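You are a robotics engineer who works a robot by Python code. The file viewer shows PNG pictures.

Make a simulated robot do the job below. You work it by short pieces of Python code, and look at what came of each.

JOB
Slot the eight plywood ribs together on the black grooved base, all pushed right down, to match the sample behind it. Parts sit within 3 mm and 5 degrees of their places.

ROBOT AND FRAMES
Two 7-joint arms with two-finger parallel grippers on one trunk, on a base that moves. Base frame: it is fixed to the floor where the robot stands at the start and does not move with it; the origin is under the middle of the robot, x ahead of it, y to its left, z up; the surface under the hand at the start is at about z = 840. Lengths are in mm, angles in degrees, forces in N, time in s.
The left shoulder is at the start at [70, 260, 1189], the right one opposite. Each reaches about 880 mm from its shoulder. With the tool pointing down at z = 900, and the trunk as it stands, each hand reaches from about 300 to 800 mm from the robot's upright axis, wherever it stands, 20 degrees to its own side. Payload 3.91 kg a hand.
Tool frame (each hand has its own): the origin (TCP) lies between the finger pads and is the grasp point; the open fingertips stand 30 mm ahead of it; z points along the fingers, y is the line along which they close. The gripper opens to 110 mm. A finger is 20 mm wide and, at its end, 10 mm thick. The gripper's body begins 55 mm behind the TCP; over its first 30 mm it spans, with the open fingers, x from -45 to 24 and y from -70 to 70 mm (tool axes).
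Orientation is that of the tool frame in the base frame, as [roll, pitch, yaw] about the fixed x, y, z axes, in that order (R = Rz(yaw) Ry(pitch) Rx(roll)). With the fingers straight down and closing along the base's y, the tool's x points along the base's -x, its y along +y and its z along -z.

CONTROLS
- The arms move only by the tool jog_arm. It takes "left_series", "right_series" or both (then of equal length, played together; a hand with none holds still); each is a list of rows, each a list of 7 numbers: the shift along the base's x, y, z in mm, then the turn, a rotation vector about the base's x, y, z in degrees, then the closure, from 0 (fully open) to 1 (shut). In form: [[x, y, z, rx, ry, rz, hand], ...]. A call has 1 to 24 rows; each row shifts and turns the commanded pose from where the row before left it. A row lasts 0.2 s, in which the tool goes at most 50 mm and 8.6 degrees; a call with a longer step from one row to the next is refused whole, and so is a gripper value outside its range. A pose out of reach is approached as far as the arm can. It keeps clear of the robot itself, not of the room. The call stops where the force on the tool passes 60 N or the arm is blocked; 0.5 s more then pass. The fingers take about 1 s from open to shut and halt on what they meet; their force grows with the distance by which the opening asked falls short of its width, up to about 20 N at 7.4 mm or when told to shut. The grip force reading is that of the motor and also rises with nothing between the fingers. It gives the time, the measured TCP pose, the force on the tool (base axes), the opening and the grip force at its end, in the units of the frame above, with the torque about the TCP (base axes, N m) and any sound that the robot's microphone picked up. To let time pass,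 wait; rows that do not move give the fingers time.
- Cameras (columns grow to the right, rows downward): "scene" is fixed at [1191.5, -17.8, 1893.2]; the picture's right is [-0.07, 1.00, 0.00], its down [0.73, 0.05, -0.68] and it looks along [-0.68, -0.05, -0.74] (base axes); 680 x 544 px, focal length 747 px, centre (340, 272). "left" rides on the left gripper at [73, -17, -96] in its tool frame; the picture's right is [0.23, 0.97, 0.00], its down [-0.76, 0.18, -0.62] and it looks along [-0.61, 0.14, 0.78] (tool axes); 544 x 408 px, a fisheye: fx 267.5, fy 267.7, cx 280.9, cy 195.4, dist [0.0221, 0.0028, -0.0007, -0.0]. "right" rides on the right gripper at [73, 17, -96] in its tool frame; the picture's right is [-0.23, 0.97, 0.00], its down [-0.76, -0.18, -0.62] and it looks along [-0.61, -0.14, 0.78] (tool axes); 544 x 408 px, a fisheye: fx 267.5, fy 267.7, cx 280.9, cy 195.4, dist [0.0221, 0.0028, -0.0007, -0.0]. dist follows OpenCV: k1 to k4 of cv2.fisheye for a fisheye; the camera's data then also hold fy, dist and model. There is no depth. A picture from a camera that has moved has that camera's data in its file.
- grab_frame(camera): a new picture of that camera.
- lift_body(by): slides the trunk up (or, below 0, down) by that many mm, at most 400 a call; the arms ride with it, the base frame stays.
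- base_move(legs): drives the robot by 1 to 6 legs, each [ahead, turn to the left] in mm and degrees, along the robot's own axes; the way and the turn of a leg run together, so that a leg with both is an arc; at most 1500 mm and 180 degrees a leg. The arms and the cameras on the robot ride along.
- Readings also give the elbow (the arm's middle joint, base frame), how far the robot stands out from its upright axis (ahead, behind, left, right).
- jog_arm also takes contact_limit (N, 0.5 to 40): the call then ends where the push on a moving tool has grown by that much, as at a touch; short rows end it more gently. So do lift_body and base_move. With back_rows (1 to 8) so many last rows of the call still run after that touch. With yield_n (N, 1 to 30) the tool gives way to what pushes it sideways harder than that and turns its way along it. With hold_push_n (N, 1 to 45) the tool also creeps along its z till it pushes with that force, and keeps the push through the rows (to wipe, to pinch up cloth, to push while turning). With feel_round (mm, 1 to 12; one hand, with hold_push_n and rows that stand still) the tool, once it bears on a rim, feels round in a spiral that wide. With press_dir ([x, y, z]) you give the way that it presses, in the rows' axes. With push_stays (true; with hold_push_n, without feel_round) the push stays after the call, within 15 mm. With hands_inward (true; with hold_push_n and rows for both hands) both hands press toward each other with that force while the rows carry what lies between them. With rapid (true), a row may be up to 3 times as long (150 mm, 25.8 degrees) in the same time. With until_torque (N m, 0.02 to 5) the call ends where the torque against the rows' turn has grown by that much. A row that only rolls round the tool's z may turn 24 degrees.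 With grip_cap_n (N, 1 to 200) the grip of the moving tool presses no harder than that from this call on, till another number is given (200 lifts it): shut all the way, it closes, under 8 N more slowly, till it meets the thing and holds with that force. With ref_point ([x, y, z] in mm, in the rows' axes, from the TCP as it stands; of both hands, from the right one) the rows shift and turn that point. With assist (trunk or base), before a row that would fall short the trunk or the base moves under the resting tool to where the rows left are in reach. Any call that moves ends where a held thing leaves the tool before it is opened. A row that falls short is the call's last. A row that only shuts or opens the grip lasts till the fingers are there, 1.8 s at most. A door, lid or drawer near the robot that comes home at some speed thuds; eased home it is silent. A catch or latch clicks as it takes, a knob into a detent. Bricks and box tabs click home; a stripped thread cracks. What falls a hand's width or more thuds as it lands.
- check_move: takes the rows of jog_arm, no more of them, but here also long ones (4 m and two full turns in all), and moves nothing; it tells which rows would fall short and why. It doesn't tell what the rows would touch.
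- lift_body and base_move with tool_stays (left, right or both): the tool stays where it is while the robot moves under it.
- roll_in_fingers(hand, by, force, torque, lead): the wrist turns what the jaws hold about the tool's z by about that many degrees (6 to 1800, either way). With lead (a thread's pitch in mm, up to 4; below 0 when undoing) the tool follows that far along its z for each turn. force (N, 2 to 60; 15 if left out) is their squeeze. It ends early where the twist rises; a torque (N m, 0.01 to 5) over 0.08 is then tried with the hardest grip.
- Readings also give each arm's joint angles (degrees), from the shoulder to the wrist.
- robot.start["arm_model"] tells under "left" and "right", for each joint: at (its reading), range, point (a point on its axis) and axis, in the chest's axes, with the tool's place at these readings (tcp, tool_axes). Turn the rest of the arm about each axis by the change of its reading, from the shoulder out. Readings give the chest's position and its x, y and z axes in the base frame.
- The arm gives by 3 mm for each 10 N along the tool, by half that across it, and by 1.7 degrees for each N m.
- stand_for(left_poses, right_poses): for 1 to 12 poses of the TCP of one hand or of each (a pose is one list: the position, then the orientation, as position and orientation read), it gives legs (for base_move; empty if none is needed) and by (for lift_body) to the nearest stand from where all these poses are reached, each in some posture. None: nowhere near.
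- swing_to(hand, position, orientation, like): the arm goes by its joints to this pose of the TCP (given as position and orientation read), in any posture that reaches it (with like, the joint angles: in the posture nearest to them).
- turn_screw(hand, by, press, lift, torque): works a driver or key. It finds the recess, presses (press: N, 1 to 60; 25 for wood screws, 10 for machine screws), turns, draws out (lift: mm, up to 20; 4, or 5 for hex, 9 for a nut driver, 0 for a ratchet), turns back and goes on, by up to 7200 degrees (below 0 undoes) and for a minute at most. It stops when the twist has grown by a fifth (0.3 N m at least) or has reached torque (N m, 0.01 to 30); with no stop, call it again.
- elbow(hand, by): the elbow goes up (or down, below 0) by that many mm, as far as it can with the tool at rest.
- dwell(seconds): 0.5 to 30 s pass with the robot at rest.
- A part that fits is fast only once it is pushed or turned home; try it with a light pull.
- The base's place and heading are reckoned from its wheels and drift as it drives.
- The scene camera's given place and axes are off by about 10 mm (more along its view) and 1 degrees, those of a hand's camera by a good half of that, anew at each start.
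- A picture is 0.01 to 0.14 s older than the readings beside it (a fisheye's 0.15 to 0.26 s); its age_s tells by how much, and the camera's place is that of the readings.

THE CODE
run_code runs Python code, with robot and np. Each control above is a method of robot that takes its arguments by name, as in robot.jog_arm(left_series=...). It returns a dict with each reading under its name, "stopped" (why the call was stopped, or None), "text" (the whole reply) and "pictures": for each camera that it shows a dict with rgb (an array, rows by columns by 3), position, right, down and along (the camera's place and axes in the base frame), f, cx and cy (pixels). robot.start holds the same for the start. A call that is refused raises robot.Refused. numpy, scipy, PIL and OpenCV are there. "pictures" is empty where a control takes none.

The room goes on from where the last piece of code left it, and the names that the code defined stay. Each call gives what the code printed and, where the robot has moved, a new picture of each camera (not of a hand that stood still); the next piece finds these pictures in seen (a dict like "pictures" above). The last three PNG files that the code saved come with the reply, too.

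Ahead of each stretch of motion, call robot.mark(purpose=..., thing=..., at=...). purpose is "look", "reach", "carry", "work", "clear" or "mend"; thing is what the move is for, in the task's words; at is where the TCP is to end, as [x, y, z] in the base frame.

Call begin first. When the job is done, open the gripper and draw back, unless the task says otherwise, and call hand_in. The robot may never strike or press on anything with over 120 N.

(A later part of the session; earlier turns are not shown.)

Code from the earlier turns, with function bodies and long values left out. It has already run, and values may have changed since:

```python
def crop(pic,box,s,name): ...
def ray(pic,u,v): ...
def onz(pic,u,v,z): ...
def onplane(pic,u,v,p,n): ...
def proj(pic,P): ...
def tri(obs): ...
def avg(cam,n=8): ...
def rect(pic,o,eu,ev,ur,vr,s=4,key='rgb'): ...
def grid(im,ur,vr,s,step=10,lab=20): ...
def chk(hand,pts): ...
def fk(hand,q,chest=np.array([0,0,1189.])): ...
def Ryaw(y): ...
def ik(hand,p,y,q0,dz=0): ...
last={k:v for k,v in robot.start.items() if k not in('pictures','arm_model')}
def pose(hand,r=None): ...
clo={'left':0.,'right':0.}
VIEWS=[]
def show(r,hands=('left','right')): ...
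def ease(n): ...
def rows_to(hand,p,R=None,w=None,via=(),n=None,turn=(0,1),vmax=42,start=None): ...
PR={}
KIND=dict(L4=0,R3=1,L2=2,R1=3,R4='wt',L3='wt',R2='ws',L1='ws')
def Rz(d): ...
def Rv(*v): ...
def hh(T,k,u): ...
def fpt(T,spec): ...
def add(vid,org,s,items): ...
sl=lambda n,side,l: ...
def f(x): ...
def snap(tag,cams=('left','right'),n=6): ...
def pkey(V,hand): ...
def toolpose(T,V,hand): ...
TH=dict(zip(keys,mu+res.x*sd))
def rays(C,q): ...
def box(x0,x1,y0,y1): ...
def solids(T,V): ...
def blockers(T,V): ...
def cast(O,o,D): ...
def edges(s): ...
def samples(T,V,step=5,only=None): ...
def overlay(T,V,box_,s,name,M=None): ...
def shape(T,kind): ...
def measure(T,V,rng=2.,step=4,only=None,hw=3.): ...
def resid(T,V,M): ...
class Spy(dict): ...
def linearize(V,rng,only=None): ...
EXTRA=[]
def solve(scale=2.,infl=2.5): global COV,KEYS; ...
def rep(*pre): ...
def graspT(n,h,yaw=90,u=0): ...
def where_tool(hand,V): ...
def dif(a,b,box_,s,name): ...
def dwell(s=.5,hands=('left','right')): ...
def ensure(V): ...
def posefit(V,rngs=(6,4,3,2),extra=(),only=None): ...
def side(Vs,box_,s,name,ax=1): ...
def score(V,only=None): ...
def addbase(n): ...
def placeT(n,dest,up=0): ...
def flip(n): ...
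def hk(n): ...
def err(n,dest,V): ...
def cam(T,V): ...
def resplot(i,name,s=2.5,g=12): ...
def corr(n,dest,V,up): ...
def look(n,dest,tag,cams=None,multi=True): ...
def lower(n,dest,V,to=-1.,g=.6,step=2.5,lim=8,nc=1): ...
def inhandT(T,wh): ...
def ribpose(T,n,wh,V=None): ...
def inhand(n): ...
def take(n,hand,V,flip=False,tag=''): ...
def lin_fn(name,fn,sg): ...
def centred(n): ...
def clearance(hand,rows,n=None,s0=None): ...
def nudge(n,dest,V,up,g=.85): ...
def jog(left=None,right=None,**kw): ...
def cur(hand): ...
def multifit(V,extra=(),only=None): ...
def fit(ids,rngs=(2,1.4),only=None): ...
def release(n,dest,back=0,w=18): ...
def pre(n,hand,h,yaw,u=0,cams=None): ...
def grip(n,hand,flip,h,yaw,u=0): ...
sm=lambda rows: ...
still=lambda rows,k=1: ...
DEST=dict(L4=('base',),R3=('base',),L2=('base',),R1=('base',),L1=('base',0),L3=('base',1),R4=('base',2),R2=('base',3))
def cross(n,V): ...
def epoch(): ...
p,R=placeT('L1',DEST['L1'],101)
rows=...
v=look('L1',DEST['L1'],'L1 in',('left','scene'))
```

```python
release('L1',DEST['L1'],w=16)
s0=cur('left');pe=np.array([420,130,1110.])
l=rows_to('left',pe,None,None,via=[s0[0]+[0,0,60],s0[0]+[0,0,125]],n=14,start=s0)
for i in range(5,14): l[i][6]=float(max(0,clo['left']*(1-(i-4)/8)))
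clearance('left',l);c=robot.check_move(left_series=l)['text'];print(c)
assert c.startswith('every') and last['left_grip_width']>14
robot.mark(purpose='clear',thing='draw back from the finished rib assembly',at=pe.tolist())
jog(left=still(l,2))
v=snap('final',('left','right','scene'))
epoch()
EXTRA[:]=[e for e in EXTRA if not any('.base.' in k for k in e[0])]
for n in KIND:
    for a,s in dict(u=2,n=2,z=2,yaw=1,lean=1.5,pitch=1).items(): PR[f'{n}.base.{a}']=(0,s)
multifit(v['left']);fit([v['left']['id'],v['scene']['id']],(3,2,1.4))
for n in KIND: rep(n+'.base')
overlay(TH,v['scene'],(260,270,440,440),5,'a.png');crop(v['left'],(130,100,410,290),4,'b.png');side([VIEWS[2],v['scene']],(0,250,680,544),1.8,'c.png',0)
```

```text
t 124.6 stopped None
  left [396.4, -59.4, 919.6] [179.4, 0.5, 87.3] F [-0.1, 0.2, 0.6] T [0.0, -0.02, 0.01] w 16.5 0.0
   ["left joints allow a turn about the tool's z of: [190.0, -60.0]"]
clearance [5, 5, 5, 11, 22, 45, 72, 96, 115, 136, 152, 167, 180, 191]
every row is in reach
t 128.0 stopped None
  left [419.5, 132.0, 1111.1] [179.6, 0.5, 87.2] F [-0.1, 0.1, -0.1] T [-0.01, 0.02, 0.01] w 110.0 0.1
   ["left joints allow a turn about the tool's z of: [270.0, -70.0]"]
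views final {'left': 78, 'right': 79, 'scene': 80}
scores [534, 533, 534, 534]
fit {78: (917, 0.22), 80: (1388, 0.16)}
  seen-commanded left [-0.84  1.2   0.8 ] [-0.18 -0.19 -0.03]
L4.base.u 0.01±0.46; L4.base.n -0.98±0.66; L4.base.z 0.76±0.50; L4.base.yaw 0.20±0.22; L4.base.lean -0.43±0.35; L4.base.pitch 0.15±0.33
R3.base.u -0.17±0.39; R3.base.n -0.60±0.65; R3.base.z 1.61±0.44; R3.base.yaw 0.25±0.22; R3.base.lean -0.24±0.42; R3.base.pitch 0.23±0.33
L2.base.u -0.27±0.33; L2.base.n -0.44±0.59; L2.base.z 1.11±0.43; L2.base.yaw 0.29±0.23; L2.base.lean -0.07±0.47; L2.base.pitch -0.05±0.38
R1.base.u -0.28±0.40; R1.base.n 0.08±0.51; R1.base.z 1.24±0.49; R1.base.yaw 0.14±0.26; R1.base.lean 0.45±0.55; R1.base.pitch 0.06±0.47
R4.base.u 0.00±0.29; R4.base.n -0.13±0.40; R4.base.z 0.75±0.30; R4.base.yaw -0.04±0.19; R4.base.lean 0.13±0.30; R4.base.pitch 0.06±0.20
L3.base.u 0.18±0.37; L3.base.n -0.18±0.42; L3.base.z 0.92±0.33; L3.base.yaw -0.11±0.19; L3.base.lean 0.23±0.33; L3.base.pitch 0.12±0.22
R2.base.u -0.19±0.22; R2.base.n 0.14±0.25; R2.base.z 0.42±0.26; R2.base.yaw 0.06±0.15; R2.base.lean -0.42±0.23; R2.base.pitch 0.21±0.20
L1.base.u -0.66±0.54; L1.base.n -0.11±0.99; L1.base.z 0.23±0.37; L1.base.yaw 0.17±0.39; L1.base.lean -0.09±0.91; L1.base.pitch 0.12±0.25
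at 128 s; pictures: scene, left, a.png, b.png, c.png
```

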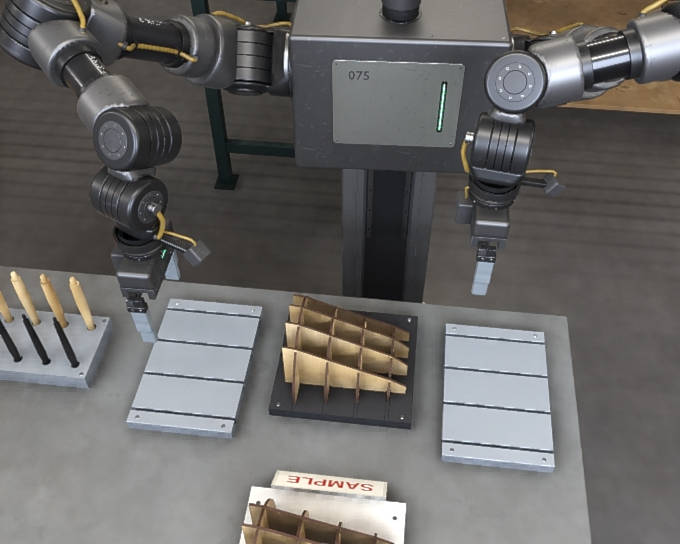

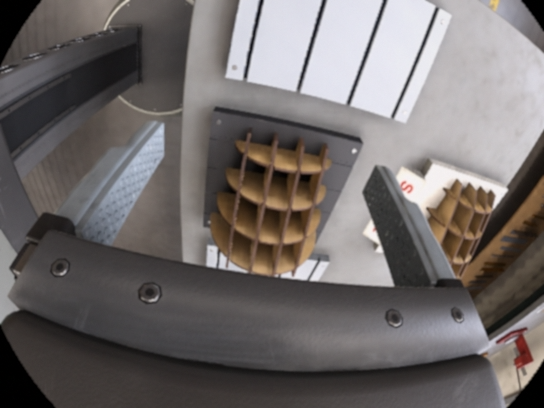

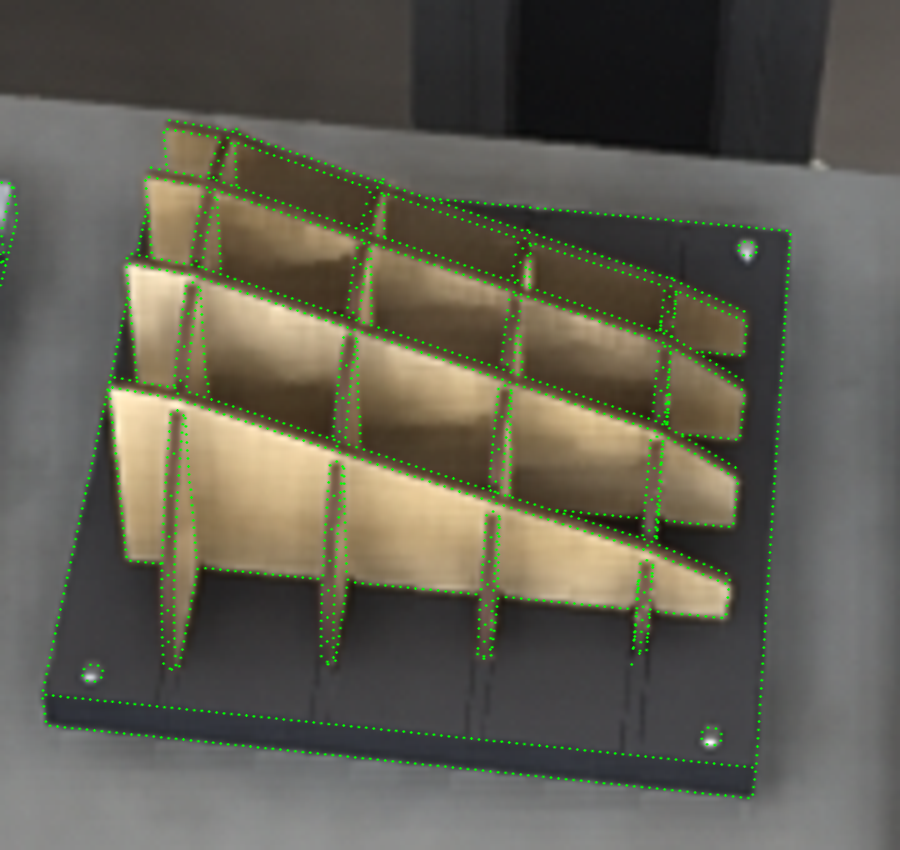

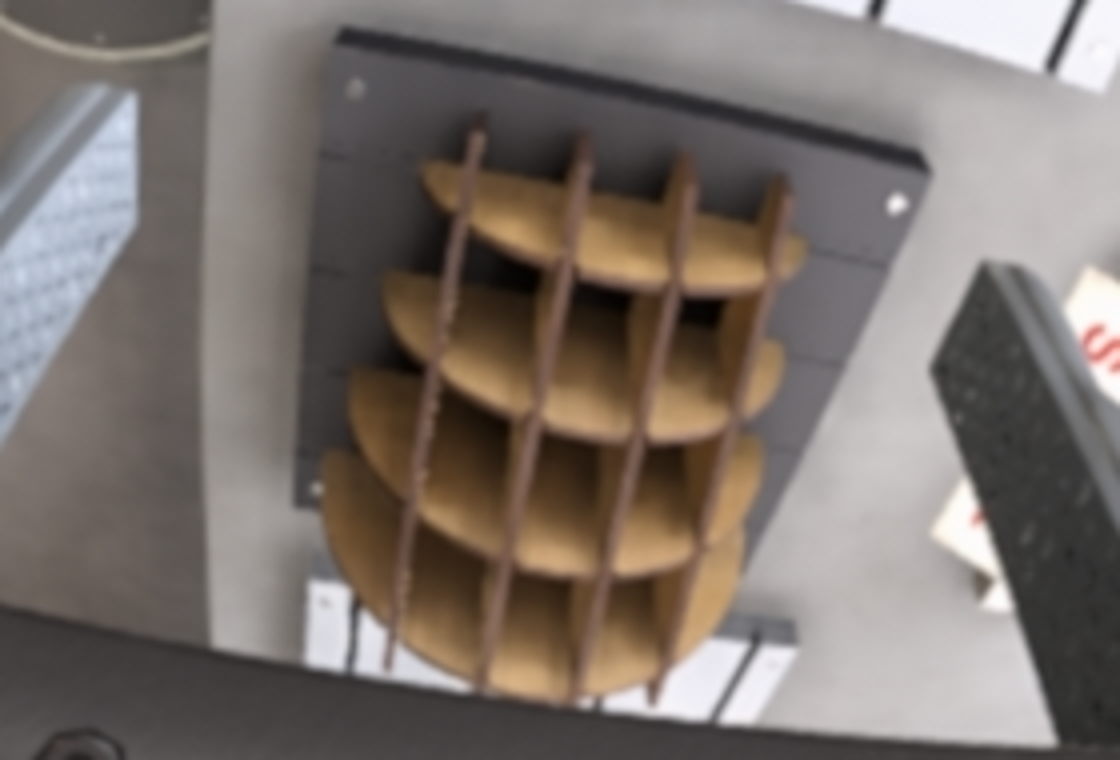

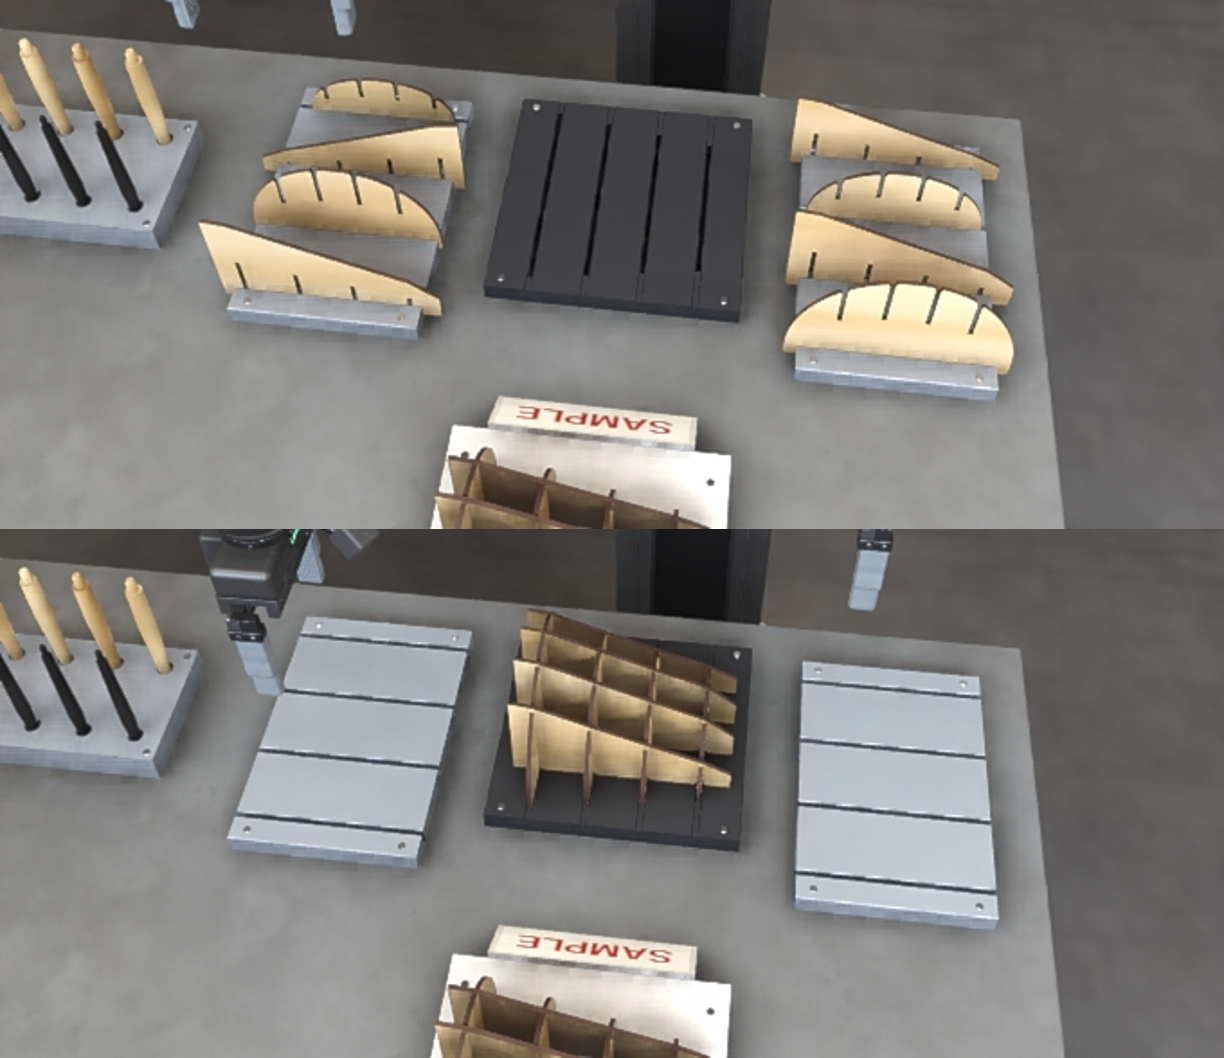

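Request:
hand_in()

```text
Handed in.
```

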